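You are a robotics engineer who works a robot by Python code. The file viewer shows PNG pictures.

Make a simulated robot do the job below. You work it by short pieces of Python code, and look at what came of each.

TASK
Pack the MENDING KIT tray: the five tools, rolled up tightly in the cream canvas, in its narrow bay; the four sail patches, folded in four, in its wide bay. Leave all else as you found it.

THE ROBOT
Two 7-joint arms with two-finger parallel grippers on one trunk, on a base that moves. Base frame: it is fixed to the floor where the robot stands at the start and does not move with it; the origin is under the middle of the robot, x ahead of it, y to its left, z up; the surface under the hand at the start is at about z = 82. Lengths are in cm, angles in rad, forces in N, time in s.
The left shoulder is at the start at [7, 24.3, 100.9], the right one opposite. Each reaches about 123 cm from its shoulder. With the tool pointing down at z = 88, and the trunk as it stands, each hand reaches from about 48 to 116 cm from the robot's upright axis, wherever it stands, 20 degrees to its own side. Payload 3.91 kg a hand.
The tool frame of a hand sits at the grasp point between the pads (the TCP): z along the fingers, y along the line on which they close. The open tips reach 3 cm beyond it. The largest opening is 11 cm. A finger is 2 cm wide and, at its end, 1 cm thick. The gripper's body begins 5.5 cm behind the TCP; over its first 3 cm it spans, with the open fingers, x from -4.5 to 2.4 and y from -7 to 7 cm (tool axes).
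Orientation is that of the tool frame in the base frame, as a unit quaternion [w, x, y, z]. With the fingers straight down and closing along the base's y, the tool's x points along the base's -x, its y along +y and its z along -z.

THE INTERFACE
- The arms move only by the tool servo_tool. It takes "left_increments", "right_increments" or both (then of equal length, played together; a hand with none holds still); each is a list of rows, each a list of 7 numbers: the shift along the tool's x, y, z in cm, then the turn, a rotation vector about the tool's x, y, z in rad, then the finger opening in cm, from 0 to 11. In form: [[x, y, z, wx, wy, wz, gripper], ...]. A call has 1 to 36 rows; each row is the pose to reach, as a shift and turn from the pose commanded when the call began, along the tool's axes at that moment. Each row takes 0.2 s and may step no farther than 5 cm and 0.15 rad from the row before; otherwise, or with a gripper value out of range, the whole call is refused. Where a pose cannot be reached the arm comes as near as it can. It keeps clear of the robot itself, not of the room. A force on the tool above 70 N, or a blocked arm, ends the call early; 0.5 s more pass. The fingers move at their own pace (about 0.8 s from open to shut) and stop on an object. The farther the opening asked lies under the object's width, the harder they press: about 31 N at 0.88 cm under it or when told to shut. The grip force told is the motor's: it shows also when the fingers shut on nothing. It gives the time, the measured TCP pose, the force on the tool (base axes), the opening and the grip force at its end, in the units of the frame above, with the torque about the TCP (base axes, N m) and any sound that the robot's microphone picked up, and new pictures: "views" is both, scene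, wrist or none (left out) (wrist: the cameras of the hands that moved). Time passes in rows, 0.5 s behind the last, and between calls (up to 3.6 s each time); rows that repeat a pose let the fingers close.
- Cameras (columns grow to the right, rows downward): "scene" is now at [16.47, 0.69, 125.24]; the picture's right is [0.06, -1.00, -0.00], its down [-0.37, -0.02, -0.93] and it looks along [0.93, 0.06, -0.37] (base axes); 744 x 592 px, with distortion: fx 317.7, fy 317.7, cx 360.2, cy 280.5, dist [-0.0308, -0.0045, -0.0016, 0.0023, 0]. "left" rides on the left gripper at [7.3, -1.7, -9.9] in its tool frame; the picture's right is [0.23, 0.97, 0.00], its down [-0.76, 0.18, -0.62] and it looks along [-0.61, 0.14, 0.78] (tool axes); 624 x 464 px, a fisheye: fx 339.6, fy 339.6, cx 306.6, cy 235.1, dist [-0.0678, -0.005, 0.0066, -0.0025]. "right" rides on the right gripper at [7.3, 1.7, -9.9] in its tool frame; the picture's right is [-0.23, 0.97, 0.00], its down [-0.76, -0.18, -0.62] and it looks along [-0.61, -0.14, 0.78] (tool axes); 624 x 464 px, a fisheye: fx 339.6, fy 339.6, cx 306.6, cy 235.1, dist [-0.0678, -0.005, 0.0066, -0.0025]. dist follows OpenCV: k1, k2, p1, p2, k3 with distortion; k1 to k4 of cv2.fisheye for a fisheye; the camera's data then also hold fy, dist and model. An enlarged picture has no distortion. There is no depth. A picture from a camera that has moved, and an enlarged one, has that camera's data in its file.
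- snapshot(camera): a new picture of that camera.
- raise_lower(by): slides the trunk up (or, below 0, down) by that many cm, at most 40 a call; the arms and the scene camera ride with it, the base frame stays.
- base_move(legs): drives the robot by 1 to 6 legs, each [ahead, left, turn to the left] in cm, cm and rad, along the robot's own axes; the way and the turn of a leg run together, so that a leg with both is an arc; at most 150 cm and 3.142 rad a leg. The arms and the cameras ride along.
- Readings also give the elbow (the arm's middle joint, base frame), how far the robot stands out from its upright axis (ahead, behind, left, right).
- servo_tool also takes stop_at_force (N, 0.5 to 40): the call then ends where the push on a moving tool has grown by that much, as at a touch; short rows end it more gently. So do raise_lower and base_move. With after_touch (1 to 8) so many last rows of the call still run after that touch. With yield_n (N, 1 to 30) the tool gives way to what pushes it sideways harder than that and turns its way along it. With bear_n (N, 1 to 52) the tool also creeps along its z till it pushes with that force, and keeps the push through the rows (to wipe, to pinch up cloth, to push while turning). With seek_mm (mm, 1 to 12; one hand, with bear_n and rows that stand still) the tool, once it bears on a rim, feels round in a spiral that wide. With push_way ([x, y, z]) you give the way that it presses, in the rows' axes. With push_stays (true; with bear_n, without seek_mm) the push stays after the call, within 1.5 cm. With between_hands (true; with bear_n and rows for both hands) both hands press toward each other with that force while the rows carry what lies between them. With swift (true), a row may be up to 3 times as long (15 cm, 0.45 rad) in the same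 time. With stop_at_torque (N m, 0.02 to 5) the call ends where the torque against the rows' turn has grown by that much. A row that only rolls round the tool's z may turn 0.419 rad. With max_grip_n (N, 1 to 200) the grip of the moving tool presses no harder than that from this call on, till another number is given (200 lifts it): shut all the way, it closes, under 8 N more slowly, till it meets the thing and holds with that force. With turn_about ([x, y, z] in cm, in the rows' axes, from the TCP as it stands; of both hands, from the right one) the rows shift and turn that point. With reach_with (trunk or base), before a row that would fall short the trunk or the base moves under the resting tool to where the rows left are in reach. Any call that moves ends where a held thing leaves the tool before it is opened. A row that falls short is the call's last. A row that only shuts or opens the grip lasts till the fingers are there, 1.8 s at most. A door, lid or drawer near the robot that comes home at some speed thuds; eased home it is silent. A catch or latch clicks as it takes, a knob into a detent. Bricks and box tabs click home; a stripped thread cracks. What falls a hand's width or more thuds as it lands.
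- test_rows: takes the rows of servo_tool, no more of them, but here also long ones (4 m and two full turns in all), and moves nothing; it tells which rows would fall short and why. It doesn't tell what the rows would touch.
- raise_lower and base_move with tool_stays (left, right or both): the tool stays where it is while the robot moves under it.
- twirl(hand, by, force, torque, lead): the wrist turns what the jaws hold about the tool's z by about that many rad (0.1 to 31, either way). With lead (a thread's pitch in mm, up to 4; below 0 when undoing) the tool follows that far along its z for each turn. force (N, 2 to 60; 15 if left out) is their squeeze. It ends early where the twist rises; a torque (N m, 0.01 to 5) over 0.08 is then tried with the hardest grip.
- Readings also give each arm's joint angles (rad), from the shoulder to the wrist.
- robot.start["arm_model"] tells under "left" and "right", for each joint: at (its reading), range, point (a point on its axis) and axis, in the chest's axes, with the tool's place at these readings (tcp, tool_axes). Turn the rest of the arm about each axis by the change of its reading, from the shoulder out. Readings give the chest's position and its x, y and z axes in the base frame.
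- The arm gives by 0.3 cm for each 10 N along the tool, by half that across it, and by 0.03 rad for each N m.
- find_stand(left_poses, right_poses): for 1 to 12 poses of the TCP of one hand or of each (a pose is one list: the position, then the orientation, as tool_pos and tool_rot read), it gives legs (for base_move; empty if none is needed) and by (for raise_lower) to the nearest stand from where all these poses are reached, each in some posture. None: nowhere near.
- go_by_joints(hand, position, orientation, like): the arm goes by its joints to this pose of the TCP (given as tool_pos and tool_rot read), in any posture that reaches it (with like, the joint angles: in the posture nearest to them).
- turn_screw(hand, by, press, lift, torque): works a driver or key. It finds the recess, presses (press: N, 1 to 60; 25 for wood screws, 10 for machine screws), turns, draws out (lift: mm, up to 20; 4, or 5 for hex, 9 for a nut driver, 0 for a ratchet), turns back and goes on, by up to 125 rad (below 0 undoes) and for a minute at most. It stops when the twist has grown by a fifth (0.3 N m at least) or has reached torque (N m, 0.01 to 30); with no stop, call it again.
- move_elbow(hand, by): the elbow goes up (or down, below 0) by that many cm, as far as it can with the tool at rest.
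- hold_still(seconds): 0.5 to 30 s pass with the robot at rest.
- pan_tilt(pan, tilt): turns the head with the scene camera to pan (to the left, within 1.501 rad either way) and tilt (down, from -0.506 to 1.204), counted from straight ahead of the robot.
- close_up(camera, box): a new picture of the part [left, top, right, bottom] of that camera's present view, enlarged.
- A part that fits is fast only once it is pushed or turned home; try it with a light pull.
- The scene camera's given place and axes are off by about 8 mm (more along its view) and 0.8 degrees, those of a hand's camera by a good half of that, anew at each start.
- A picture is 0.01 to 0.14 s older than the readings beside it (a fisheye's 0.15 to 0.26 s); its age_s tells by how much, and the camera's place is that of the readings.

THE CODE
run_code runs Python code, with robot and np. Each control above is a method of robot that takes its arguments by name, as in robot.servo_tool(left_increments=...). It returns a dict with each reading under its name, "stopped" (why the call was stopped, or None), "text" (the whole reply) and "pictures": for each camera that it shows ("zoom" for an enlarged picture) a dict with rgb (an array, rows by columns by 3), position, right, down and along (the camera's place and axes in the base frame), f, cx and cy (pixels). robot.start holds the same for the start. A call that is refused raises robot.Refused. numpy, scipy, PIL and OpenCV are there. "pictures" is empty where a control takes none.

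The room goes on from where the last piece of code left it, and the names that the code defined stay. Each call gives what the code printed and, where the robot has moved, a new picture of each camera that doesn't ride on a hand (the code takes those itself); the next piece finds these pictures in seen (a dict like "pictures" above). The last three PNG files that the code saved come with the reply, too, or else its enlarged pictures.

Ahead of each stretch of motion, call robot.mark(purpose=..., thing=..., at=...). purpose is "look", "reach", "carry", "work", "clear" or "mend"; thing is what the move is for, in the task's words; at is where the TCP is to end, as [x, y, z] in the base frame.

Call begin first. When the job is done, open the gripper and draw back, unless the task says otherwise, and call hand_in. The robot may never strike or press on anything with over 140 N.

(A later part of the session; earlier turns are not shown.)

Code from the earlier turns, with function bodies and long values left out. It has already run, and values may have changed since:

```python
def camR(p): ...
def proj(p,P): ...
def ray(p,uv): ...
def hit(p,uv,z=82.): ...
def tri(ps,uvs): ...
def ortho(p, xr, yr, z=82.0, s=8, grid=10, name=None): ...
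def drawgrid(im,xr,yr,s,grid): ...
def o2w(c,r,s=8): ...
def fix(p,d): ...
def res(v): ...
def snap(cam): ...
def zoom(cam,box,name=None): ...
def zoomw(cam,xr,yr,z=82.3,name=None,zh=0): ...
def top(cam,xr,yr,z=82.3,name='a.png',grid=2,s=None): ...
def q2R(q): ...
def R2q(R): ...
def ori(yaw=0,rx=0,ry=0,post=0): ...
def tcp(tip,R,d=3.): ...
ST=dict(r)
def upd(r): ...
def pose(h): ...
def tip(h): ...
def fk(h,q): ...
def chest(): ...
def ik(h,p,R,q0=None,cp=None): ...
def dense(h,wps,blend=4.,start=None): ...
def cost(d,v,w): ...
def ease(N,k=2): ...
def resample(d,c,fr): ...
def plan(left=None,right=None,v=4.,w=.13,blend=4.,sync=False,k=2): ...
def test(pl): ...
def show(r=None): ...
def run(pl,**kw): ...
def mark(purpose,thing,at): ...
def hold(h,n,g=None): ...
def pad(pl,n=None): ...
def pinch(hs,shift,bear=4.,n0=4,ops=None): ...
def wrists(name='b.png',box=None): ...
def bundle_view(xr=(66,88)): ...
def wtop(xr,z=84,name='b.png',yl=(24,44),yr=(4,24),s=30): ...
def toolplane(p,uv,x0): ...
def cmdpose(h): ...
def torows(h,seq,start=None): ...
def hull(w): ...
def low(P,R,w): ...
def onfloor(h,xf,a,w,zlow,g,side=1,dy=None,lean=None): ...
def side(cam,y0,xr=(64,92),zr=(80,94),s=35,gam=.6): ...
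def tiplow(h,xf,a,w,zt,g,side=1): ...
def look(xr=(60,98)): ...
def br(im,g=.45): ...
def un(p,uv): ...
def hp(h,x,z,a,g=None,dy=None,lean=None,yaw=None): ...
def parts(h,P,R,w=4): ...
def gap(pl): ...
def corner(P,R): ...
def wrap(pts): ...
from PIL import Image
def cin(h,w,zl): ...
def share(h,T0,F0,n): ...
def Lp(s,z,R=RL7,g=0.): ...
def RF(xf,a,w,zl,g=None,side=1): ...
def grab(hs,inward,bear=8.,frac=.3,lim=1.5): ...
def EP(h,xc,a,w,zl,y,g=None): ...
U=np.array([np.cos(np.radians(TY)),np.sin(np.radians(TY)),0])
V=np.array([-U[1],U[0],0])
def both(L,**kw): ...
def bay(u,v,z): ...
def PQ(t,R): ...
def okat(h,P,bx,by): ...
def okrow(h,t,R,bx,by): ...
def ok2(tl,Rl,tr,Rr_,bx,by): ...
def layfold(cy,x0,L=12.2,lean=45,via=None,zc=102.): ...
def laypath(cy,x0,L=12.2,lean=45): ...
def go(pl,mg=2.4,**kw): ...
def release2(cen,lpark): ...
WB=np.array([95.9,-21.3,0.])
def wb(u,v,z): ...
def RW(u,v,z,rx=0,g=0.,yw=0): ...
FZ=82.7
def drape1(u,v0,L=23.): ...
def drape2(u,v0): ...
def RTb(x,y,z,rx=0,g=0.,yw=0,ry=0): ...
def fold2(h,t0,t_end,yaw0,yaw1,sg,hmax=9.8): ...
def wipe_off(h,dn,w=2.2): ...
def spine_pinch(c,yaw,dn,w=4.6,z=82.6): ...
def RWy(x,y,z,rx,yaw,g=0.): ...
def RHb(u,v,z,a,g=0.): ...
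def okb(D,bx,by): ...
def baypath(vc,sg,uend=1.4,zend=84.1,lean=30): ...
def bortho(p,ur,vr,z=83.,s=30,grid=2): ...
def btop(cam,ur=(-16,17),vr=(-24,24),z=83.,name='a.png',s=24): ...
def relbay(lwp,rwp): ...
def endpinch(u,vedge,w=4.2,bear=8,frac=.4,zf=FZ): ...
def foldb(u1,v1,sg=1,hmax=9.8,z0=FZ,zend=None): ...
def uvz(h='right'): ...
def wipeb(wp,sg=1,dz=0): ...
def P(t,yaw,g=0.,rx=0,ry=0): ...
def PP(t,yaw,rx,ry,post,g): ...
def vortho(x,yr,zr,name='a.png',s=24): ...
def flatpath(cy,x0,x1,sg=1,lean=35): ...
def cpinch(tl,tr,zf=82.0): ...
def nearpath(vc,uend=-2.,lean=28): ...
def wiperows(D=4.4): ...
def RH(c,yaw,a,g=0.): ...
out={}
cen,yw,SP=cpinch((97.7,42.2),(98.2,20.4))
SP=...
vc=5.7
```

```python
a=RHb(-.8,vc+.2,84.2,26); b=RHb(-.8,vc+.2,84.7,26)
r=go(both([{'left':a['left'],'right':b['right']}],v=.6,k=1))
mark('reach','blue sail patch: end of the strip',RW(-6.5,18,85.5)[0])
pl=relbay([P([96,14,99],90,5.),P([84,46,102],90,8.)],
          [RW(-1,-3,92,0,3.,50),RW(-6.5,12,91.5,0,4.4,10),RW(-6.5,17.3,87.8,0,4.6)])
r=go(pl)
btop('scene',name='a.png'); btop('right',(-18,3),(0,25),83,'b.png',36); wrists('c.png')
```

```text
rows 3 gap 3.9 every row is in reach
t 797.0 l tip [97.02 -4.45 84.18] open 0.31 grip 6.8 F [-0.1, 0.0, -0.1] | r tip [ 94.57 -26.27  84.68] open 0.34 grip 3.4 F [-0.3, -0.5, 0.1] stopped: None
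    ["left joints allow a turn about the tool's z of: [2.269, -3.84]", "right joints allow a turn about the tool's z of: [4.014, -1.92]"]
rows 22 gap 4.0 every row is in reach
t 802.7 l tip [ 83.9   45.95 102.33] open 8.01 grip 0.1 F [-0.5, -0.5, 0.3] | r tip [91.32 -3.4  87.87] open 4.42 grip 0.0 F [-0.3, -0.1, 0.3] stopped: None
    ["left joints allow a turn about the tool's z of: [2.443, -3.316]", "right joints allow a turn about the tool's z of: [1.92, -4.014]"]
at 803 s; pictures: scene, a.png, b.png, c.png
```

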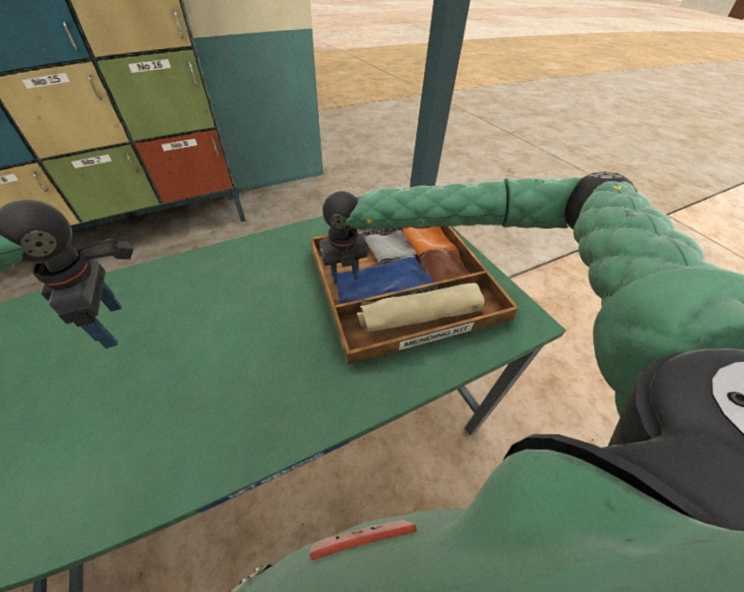

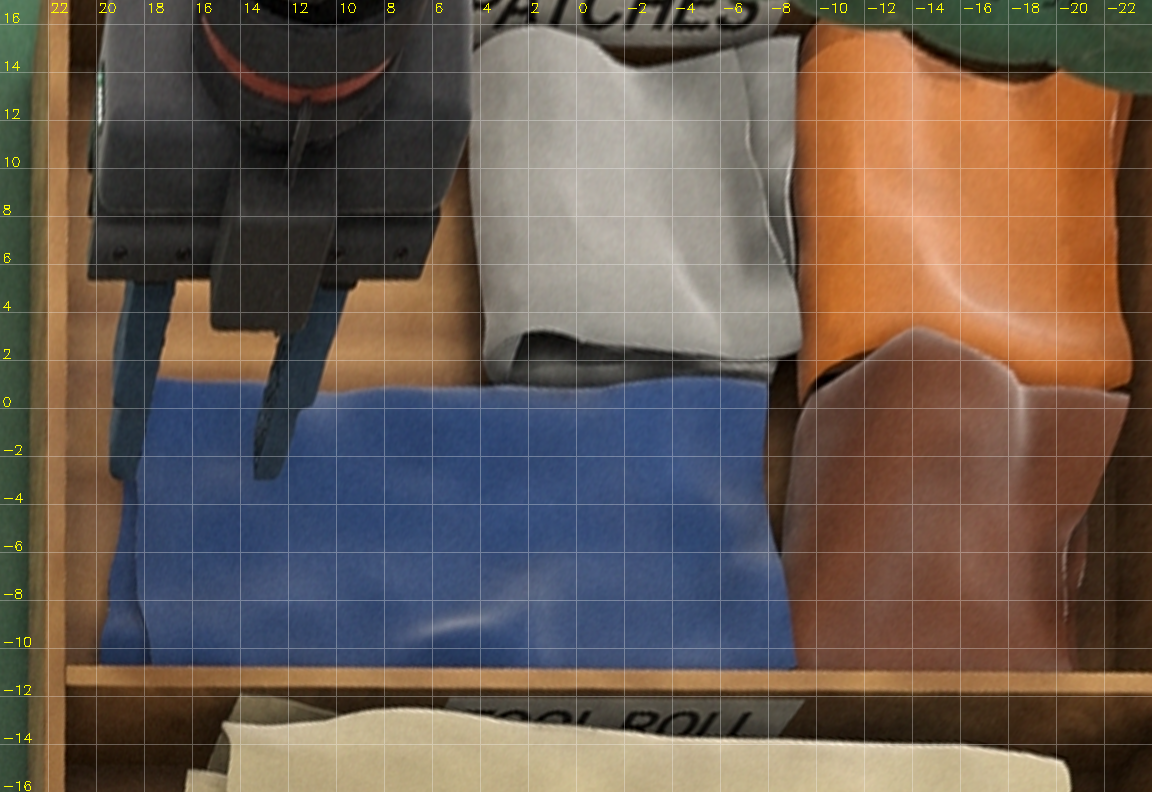

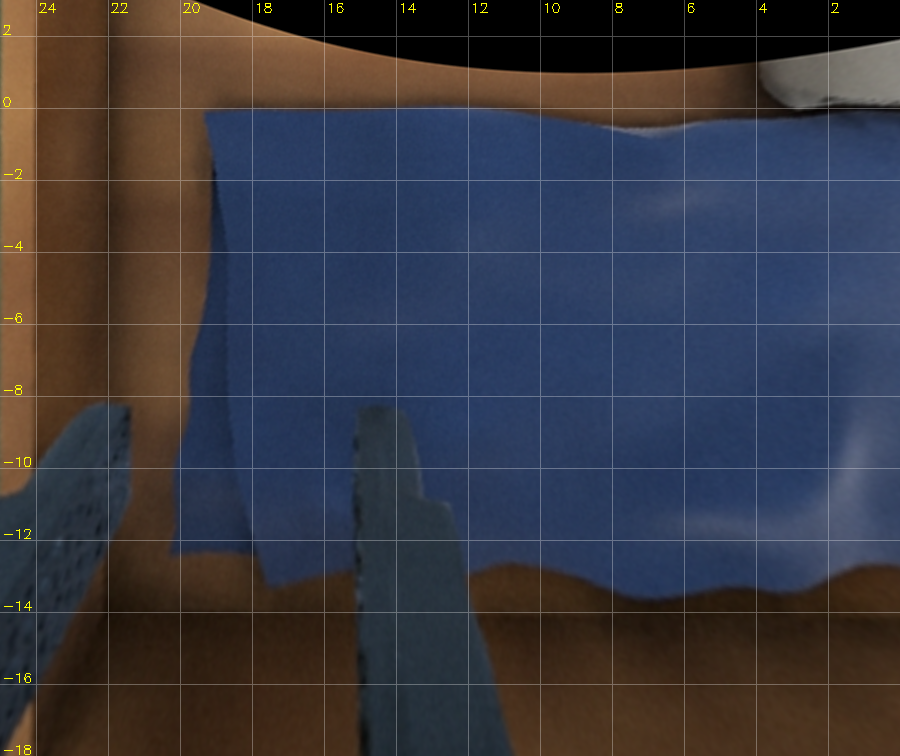

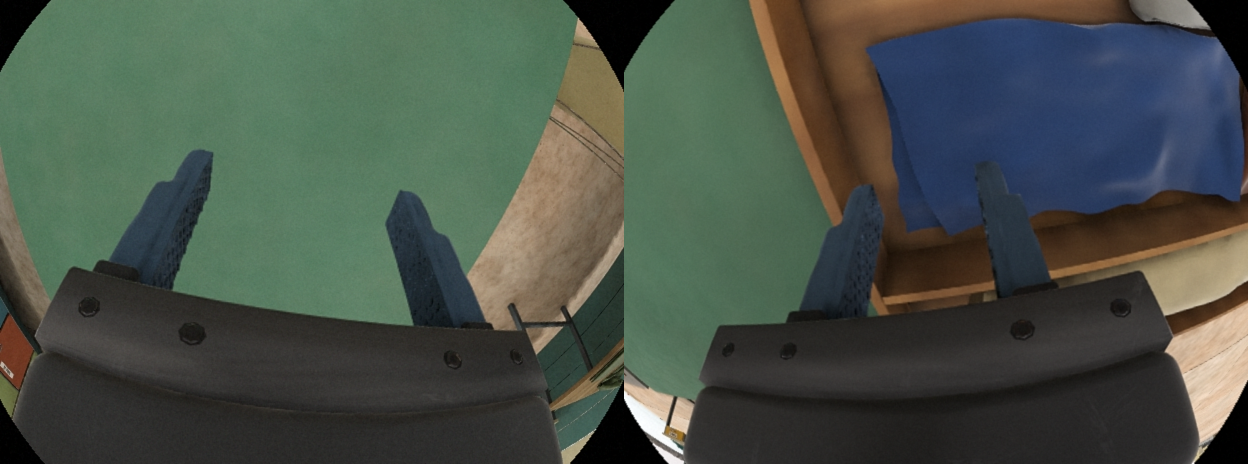

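```python
endpinch(-6.3,19.55,w=4.8)
zoom('right',[170,60,470,280],'a.png'); btop('scene',(-14,6),(-12,24),name='b.png')
```

```text
rows 6 gap 34.8 every row is in reach
t 804.1 l tip [ 83.9   45.91 102.39] open 8.01 grip 0.0 F [-0.7, -0.1, 0.5] | r tip [91.63 -3.21 83.3 ] open 4.81 grip 0.1 F [0.0, -0.5, 0.3] stopped: None
    ["right joints allow a turn about the tool's z of: [1.92, -4.189]"]
t 805.1 l tip [ 83.88  45.95 102.38] open 8.01 grip 0.2 F [-0.4, -0.2, 0.2] | r tip [91.6  -3.26 82.92] open 4.81 grip 0.0 F [-0.7, -0.3, 8.0] stopped: None
    ['left_mean force: [-0.5, -0.29, 0.36]', 'right_mean force: [-0.18, -0.27, 3.96]', "right joints allow a turn about the tool's z of: [1.92, -4.189]"]
{'right': (1.09, array([-0.7,  0.2,  7.7]))}
t 807.3 l tip [ 83.9   45.95 102.37] open 8.01 grip 0.0 F [-0.3, -0.3, 0.4] | r tip [91.45 -5.03 82.99] open 0.47 grip 8.1 F [0.1, 1.9, 7.7] stopped: None
    ['left_mean force: [-0.52, -0.25, 0.34]', 'right_mean force: [0.04, 1.85, 7.87]', "right joints allow a turn about the tool's z of: [1.92, -4.014]"]
uv -6.206286899149887 15.684854555464185 0.47
at 807 s; pictures: scene, a.png, b.png
```

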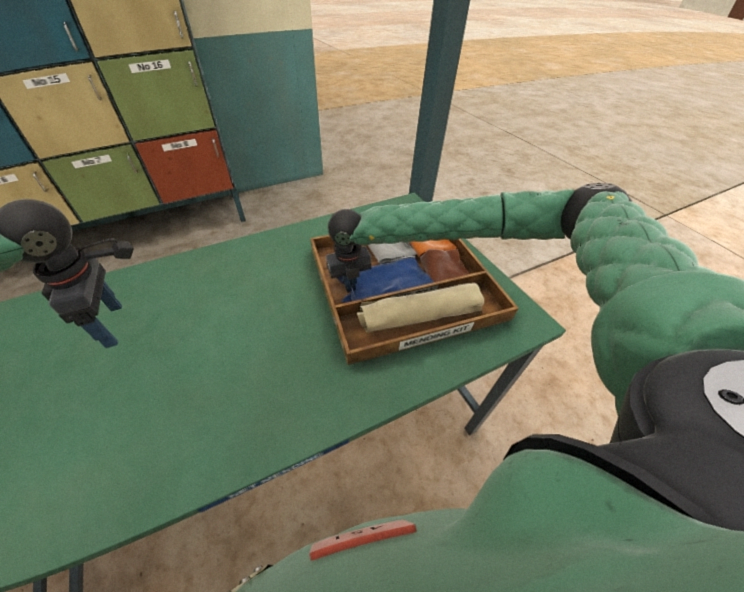

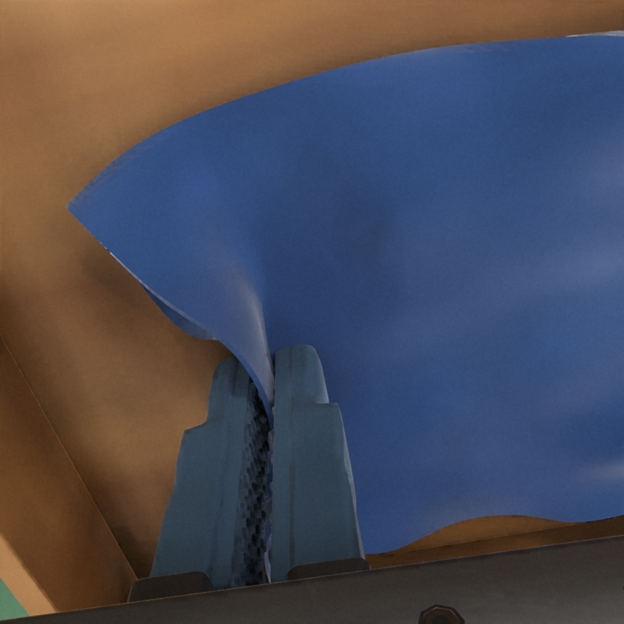

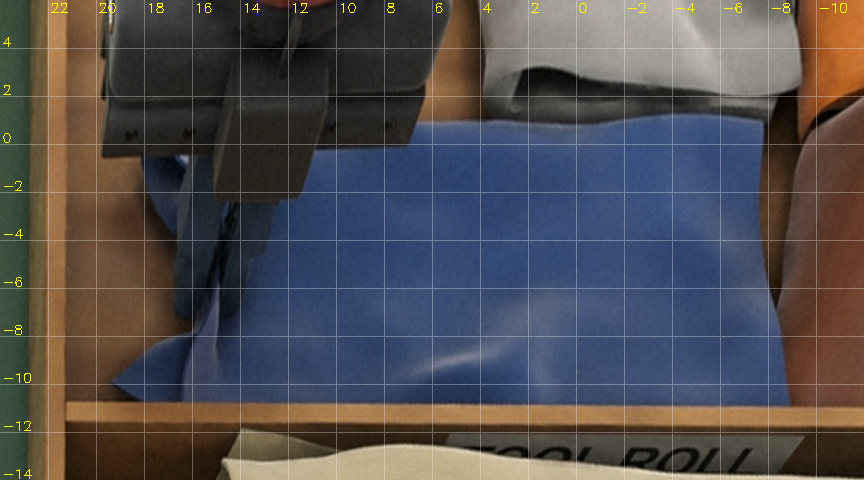

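```python
mark('work','blue sail patch: fold in four',RW(-6.4,-3.2,84.7,25)[0])
r=go(foldb(-6.4,-3.2,hmax=9.1))
btop('scene',(-14,8),(-16,16),name='a.png',s=30); btop('right',(-18,4),(-14,12),83.5,'b.png',36); 
```

```text
rows 16 gap 37.0 every row is in reach
t 811.6 l tip [ 83.9   45.78 102.41] open 8.01 grip 0.0 F [-0.3, -0.4, 0.3] | r tip [ 89.11 -23.84  84.36] open 0.42 grip 6.7 F [0.0, -0.4, 0.5] stopped: None
    ["right joints allow a turn about the tool's z of: [2.443, -3.316]"]
at 812 s; pictures: scene, a.png, b.png
```

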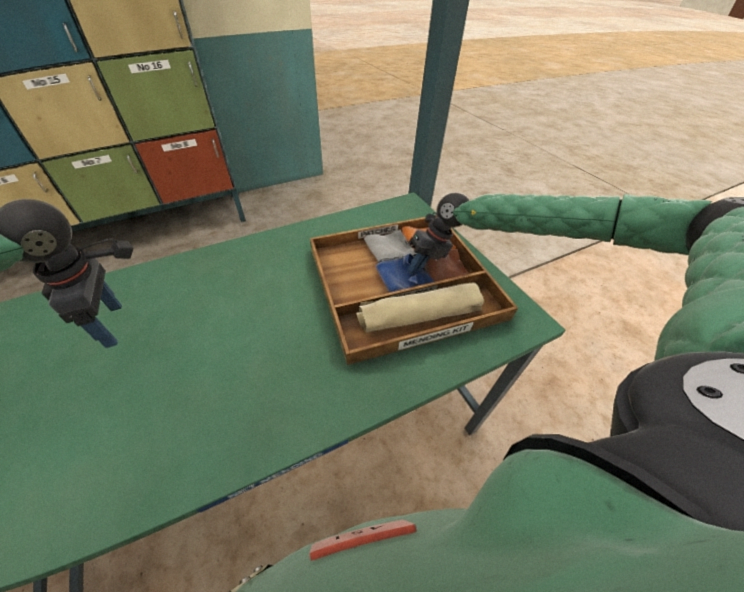

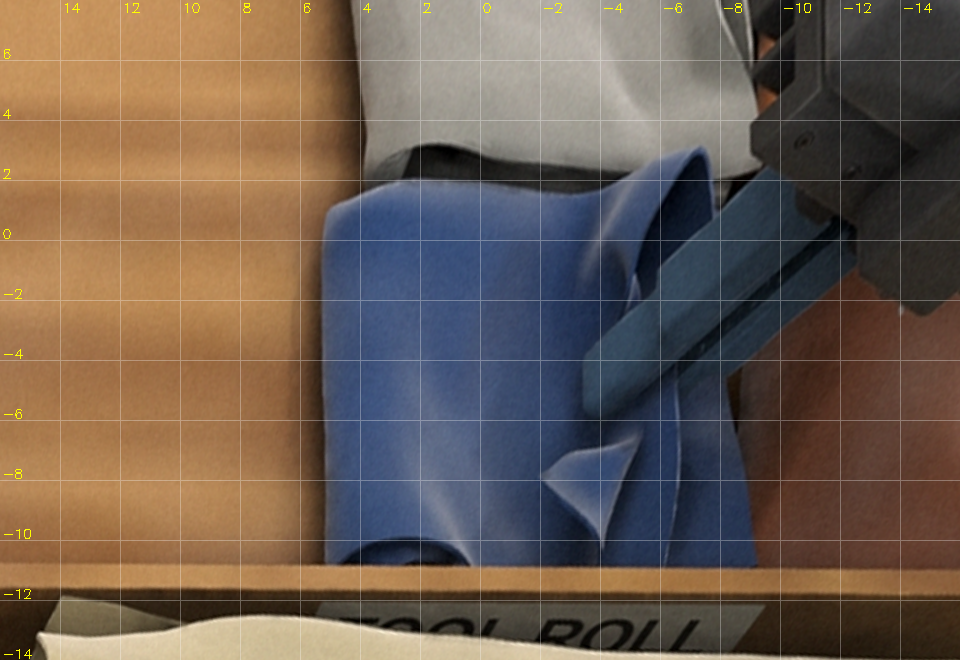

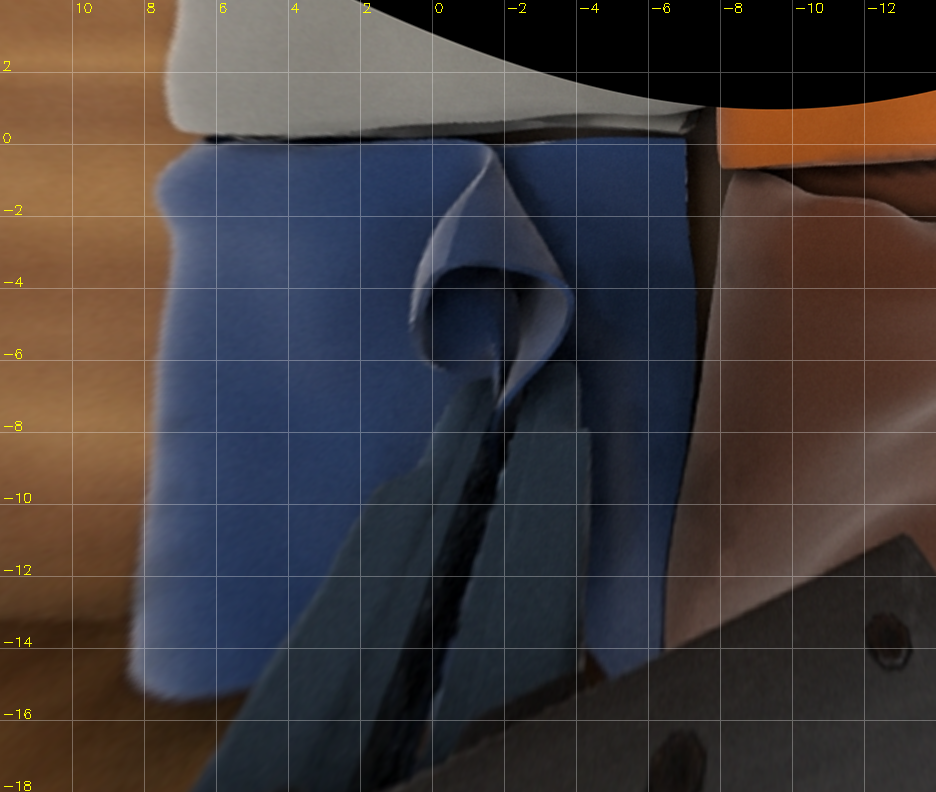

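```python
u,v,z=uvz()
W=[RW(u,v-d,zz,a,g) for d,zz,g,a in [(.3,84.4,1.3,24),(.8,84.3,2.,17),(1.6,83.9,2.,9),(2.6,83.7,1.8,1),(3.4,83.7,1.5,-6),(3.9,83.9,1.5,-10),(4.2,85.2,1.5,-10),(4.2,88,1.5,-7),(3,91,1.5,-2),(2.5,92,1.5,0)]]
r=go({'right':W})
btop('scene',(-14,17),(-24,12),name='a.png',s=28); btop('right',(-18,4),(-18,12),83.5,'b.png',34); zoom('right',[130,0,560,260],'c.png')
```

```text
rows 10 gap 55.6 every row is in reach
t 814.0 l tip [ 83.93  45.8  102.39] open 8.01 grip 0.0 F [-0.7, -0.4, 0.7] | r tip [ 88.83 -26.37  91.97] open 1.51 grip 0.0 F [-0.1, -0.1, 0.1] stopped: None
    ["right joints allow a turn about the tool's z of: [2.269, -3.665]"]
at 814 s; pictures: scene, a.png, b.png, c.png
```

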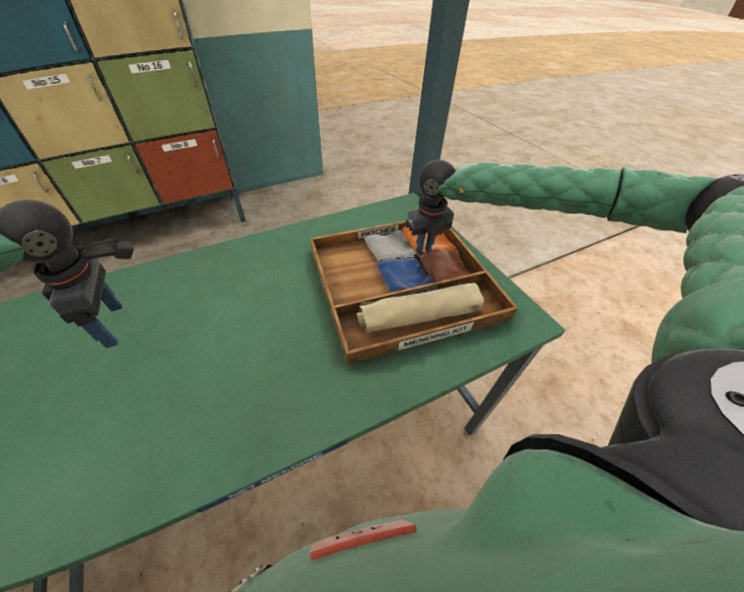

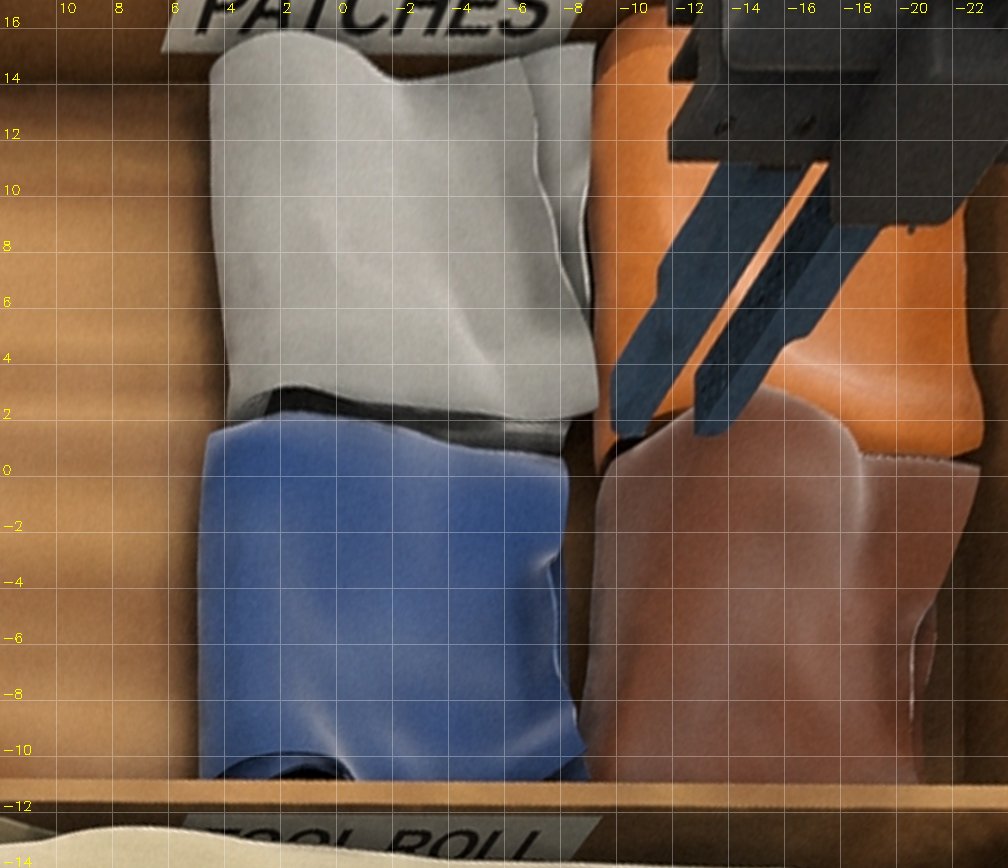

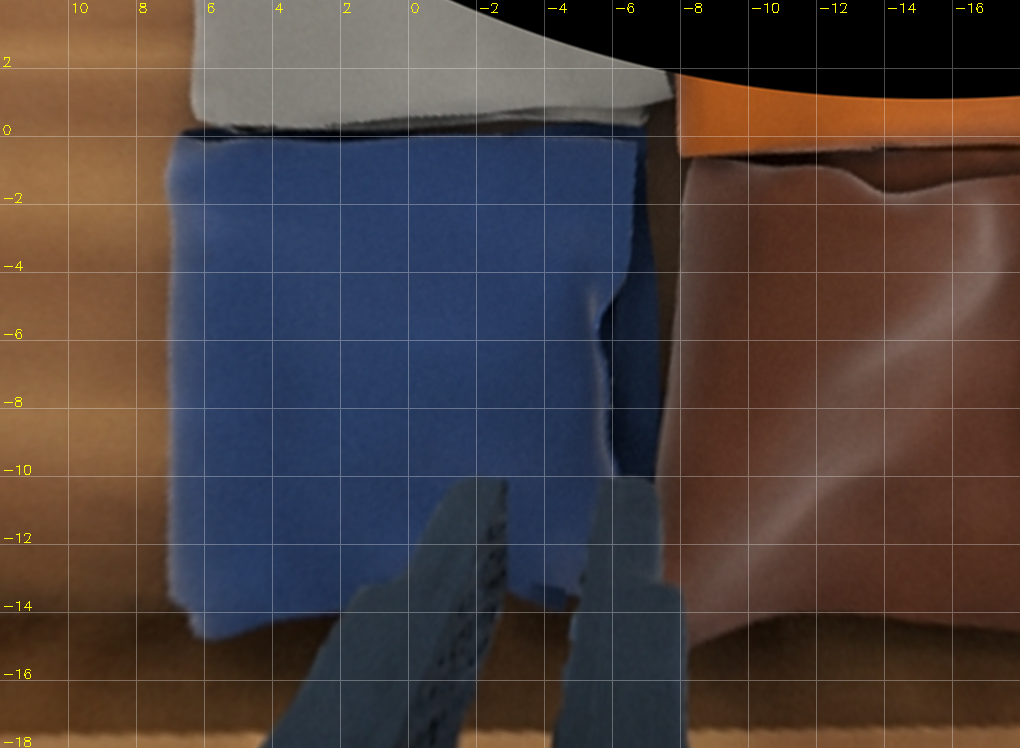

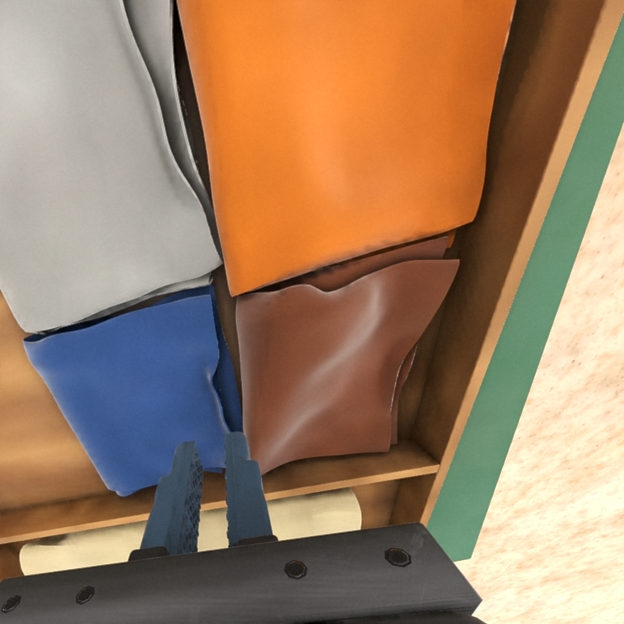

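```python
ps=snap('scene'); pr=snap('right')
def meet(a,za,b,zb):
    A=ps['position']; B=pr['position']; da=wb(*a,za)-A; db=wb(*b,zb)-B
    t=np.linalg.lstsq(np.c_[da,-db],B-A,rcond=None)[0]; p=(A+da*t[0]+B+db*t[1])/2
    return round((p-WB)@U,1),round((p-WB)@V,1),round(p[2]-FZ,1),round(np.linalg.norm(A+da*t[0]-B-db*t[1]),2)
print('brown peak',meet((3.2,-14.6),83,(-1.6,-14.2),83.5),meet((2.6,-16.8),83,(-2,-17),83.5))
print('blue',meet((2.2,1.5),83,(-.3,4.8),83.5))
print('grey',meet((3.2,1.5),83,(.4,4.6),83.5))
zoomw('scene',(66,114),(-48,6),z=82,zh=7,name='a.png')
zoom('left',[330,0,624,200],'b.png')
```

```text
brown peak (np.float64(-1.0), np.float64(-12.5), np.float64(4.4), np.float64(1.21)) (np.float64(-1.3), np.float64(-14.7), np.float64(4.3), np.float64(1.36))
blue (np.float64(-0.4), np.float64(3.0), np.float64(3.3), np.float64(0.78))
grey (np.float64(0.3), np.float64(3.0), np.float64(3.3), np.float64(0.44))
at 814 s; pictures: a.png, b.png
```

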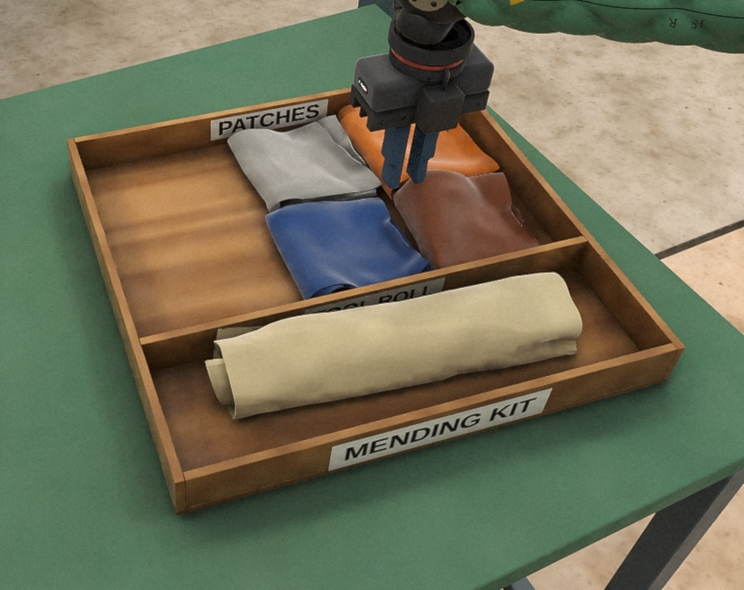

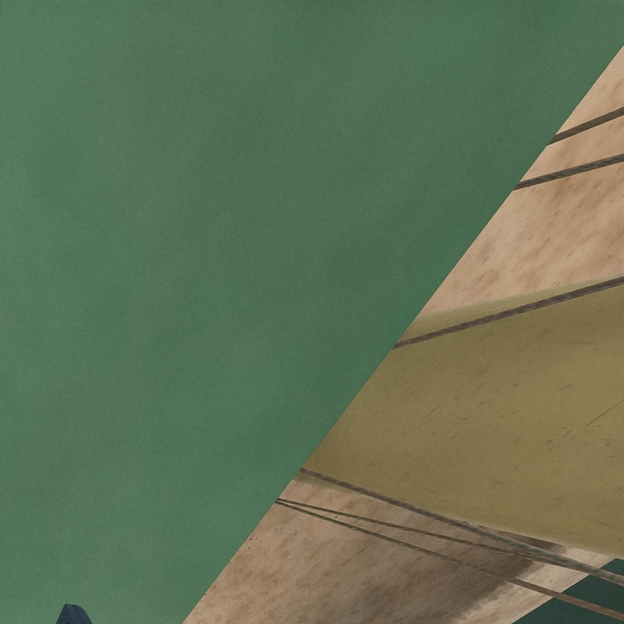

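```python
def pressfold(u,v,w=7.,via=(),up=89.5):
    mark('work','sail patch: crease the fold',RW(u,v,83.3,0,w,90)[0])
    pl=plan(right=list(via)+[RW(u,v,88.3,0,w,90),RW(u,v,83.75,0,w,90)],v=3,w=.14,blend=1.5,k=3)
    go(pl); run({'right':hold('right',5)},bear_n=10)
    return run({'right':[RW(u,v,z,0,w,90) for z in (84.3,86.2,88.2,up)]})
r=pressfold(-6.4,-10.6,7.,[RW(-6.4,-9,91,0,5.,60)])
btop('scene',(-14,17),(-24,12),name='a.png',s=28); wrists('b.png')
```

```text
rows 16 gap 58.1 every row is in reach
t 817.5 l tip [ 83.88  45.79 102.42] open 8.01 grip 0.2 F [-0.7, -0.2, 0.5] | r tip [ 88.38 -31.13  83.91] open 6.99 grip 0.1 F [-0.6, 0.0, 3.0] stopped: None
    ["right joints allow a turn about the tool's z of: [3.84, -2.094]"]
t 818.8 l tip [ 83.88  45.81 102.42] open 8.01 grip 0.1 F [-0.6, -0.4, 0.2] | r tip [ 88.37 -31.13  83.34] open 6.99 grip 0.0 F [-1.4, 0.7, 8.8] stopped: None
    ['left_mean force: [-0.7, -0.27, 0.42]', 'right_mean force: [-0.67, 0.24, 4.34]', "right joints allow a turn about the tool's z of: [3.84, -2.094]"]
t 820.1 l tip [ 83.92  45.77 102.41] open 8.01 grip 0.1 F [-0.7, -0.2, 0.4] | r tip [ 88.38 -31.16  89.44] open 7.02 grip 0.1 F [0.0, 0.0, 0.2] stopped: None
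    ["right joints allow a turn about the tool's z of: [3.84, -2.094]"]
at 820 s; pictures: scene, a.png, b.png
```

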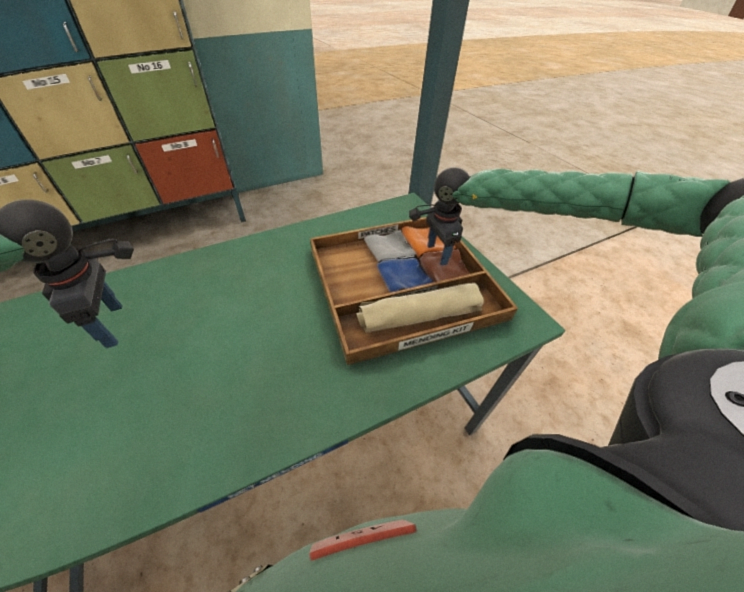

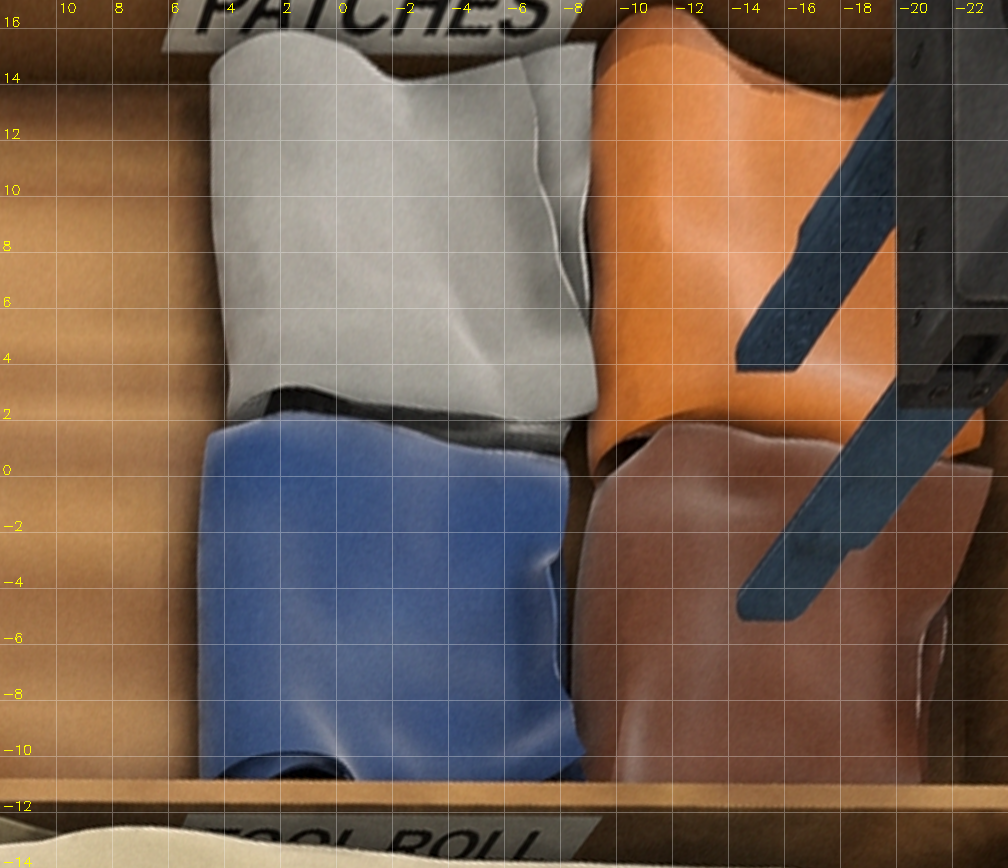

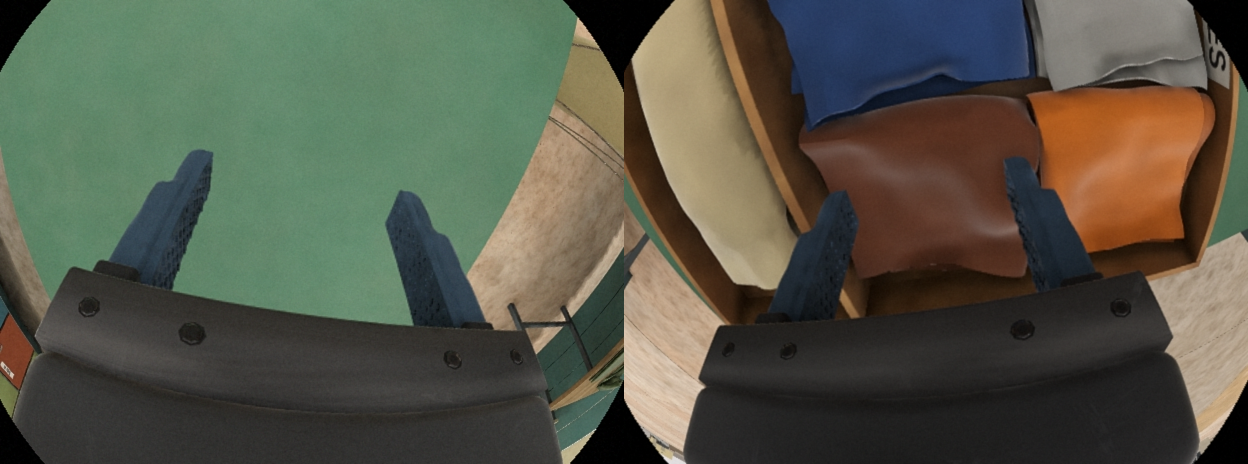

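```python
for u,v in [(6.2,-10.3),(6.4,2.9),(-6.4,3.7)]:
    r=pressfold(u,v,7.,up=89.)
    if r['stopped']: break
mark('clear','packed tray',[84,-12,108])
r=go(plan(right=[RW(-7,4,96,0,8.,90),P([84,-12,105],-96,9.)],v=3,blend=3))
btop('scene',(-16,17),(-24,24),name='a.png',s=24); wrists('b.png'); zoomw('scene',(66,114),(-48,6),z=82,zh=7,name='c.png')
```

```text
rows 9 gap 59.7 every row is in reach
t 822.3 l tip [ 83.91  45.8  102.41] open 8.01 grip 0.0 F [-0.3, -0.6, 0.3] | r tip [100.99 -32.1   83.76] open 7.02 grip 0.0 F [-0.5, -0.3, 0.7] stopped: None
    ["right joints allow a turn about the tool's z of: [4.014, -1.92]"]
t 823.6 l tip [ 83.89  45.82 102.4 ] open 8.01 grip 0.1 F [-0.6, -0.4, 0.4] | r tip [100.95 -32.15  83.37] open 6.99 grip 0.0 F [1.5, 0.0, 9.7] stopped: None
    ['left_mean force: [-0.56, -0.44, 0.32]', 'right_mean force: [0.49, -0.27, 6.39]', "right joints allow a turn about the tool's z of: [4.014, -1.92]"]
t 824.8 l tip [ 83.93  45.79 102.41] open 8.01 grip 0.2 F [-0.7, -0.1, 0.6] | r tip [100.96 -32.18  88.85] open 7.02 grip 0.1 F [0.2, -0.6, 0.4] stopped: None
    ["right joints allow a turn about the tool's z of: [4.014, -1.92]"]
rows 9 gap 51.1 every row is in reach
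t 827.5 l tip [ 83.91  45.85 102.4 ] open 8.01 grip 0.1 F [-0.5, -0.3, 0.6] | r tip [102.54 -19.15  83.73] open 7.02 grip 0.0 F [0.1, -0.1, 1.6] stopped: None
    ["right joints allow a turn about the tool's z of: [3.84, -2.094]"]
t 828.7 l tip [ 83.88  45.87 102.41] open 8.01 grip 0.2 F [-0.6, -0.1, 0.4] | r tip [102.58 -19.16  83.32] open 7.02 grip 0.0 F [-0.9, 0.0, 8.3] stopped: None
    ['left_mean force: [-0.56, -0.25, 0.51]', 'right_mean force: [-0.21, 0.01, 4.7]', "right joints allow a turn about the tool's z of: [3.84, -2.094]"]
t 830.1 l tip [ 83.92  45.83 102.4 ] open 8.01 grip 0.0 F [-0.6, -0.3, 0.4] | r tip [102.58 -19.13  88.87] open 7.02 grip 0.1 F [-0.1, -0.3, 0.3] stopped: None
    ["right joints allow a turn about the tool's z of: [3.84, -2.094]"]
rows 9 gap 46.3 every row is in reach
t 832.3 l tip [ 83.88  45.81 102.42] open 8.01 grip 0.0 F [-0.5, -0.4, 0.4] | r tip [ 89.93 -17.02  83.82] open 7.02 grip 0.1 F [-0.4, -0.1, 1.5] stopped: None
    ["right joints allow a turn about the tool's z of: [3.665, -2.269]"]
t 833.4 l tip [ 83.9   45.85 102.39] open 8.01 grip 0.1 F [-0.5, -0.3, 0.3] | r tip [ 89.96 -16.97  83.57] open 6.99 grip 0.0 F [0.0, -1.3, 8.2] stopped: None
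    ['left_mean force: [-0.49, -0.44, 0.45]', 'right_mean force: [0.08, -0.86, 5.61]', "right joints allow a turn about the tool's z of: [3.665, -2.269]"]
t 834.6 l tip [ 83.92  45.83 102.4 ] open 8.01 grip 0.1 F [-0.7, -0.4, 0.2] | r tip [ 89.85 -16.96  88.89] open 7.02 grip 0.0 F [0.1, -0.1, 0.2] stopped: None
    ["right joints allow a turn about the tool's z of: [3.665, -2.269]"]
rows 9 gap 39.8 every row is in reach
t 836.8 l tip [ 83.91  45.83 102.4 ] open 8.01 grip 0.1 F [-0.3, -0.6, 0.5] | r tip [ 83.99 -11.96 104.95] open 9.02 grip 0.0 F [-0.2, -0.3, 0.1] stopped: None
    ["right joints allow a turn about the tool's z of: [3.491, -2.443]"]
at 837 s; pictures: scene, a.png, b.png, c.png
```

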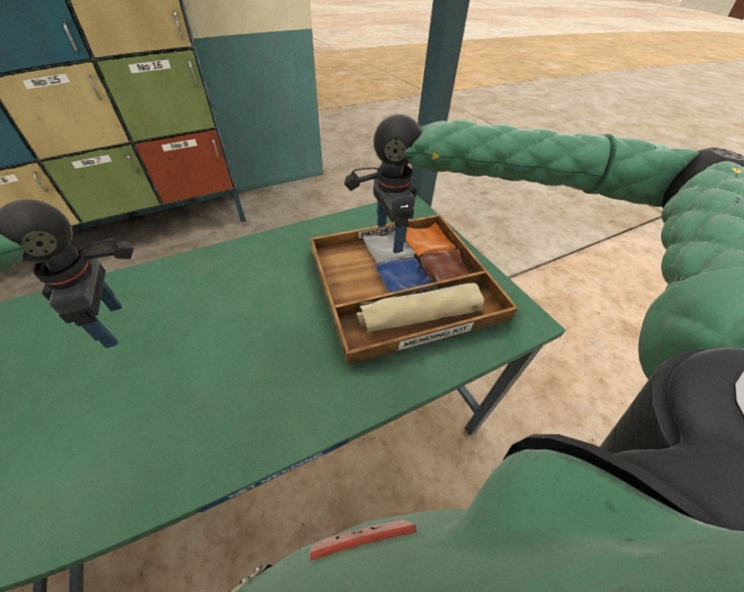

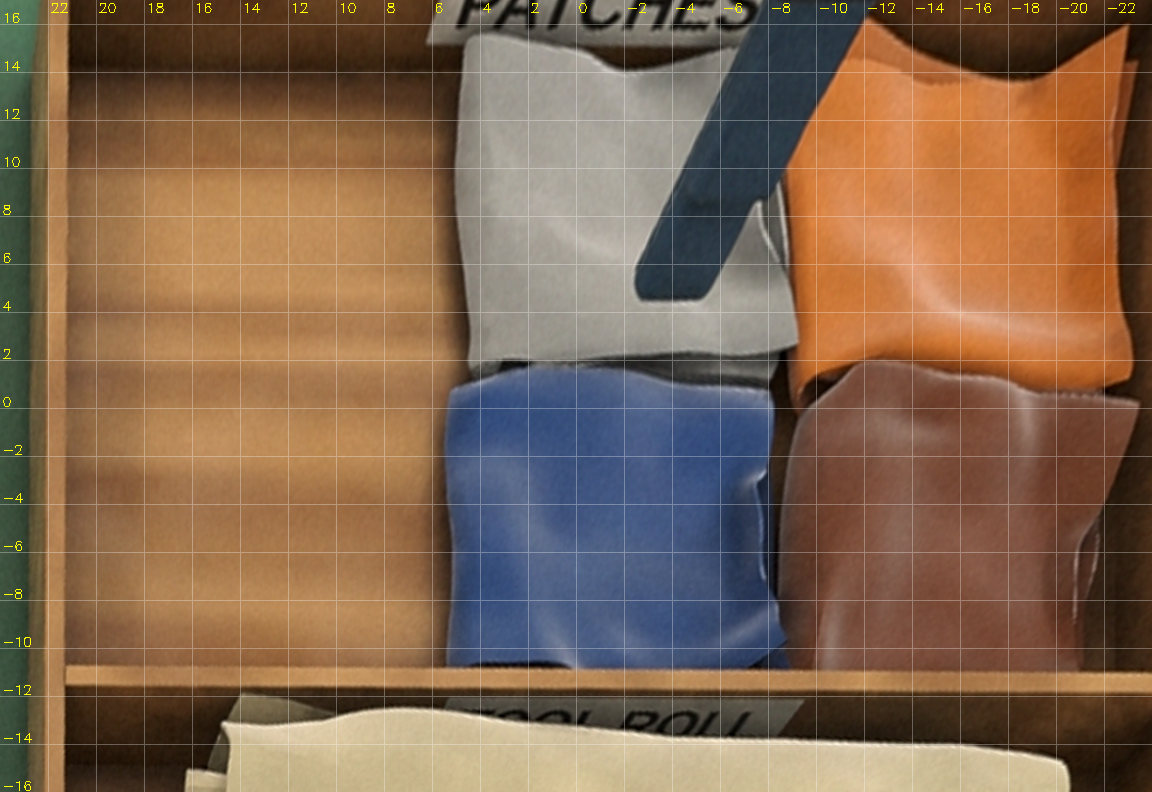

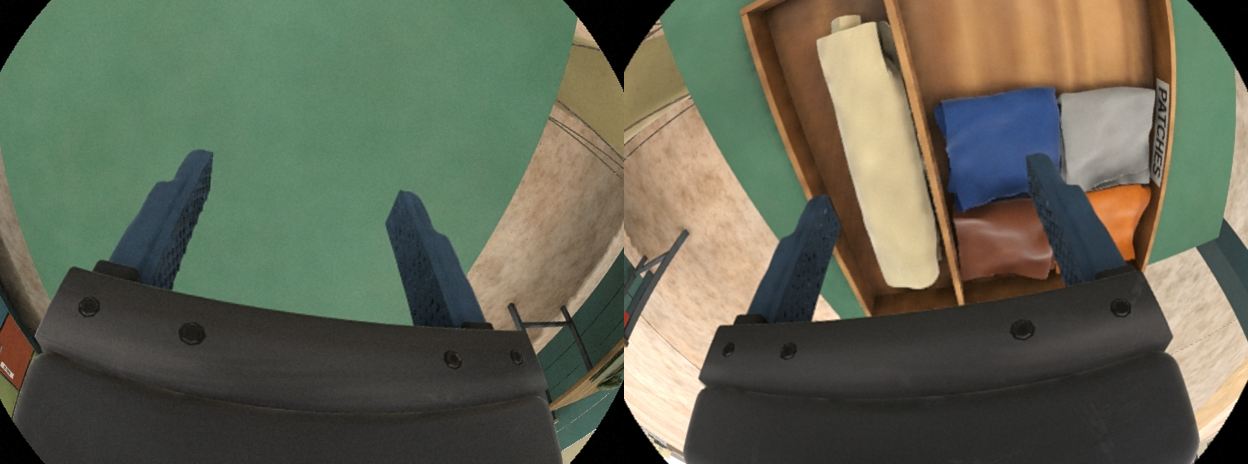

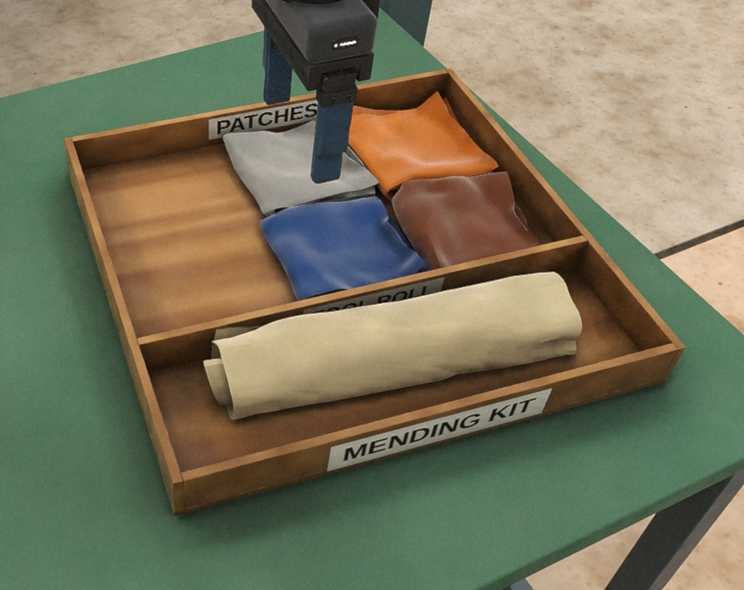

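```python
p=zoom('right',[100,0,560,340],'a.png')
ortho(snap('scene'),(50,135),(-55,108),z=82.3,s=7,grid=10,name='b.png')
btop('right',(-30,16),(-24,20),85,'c.png',20)
```

```text
at 837 s; pictures: a.png, b.png, c.png
```

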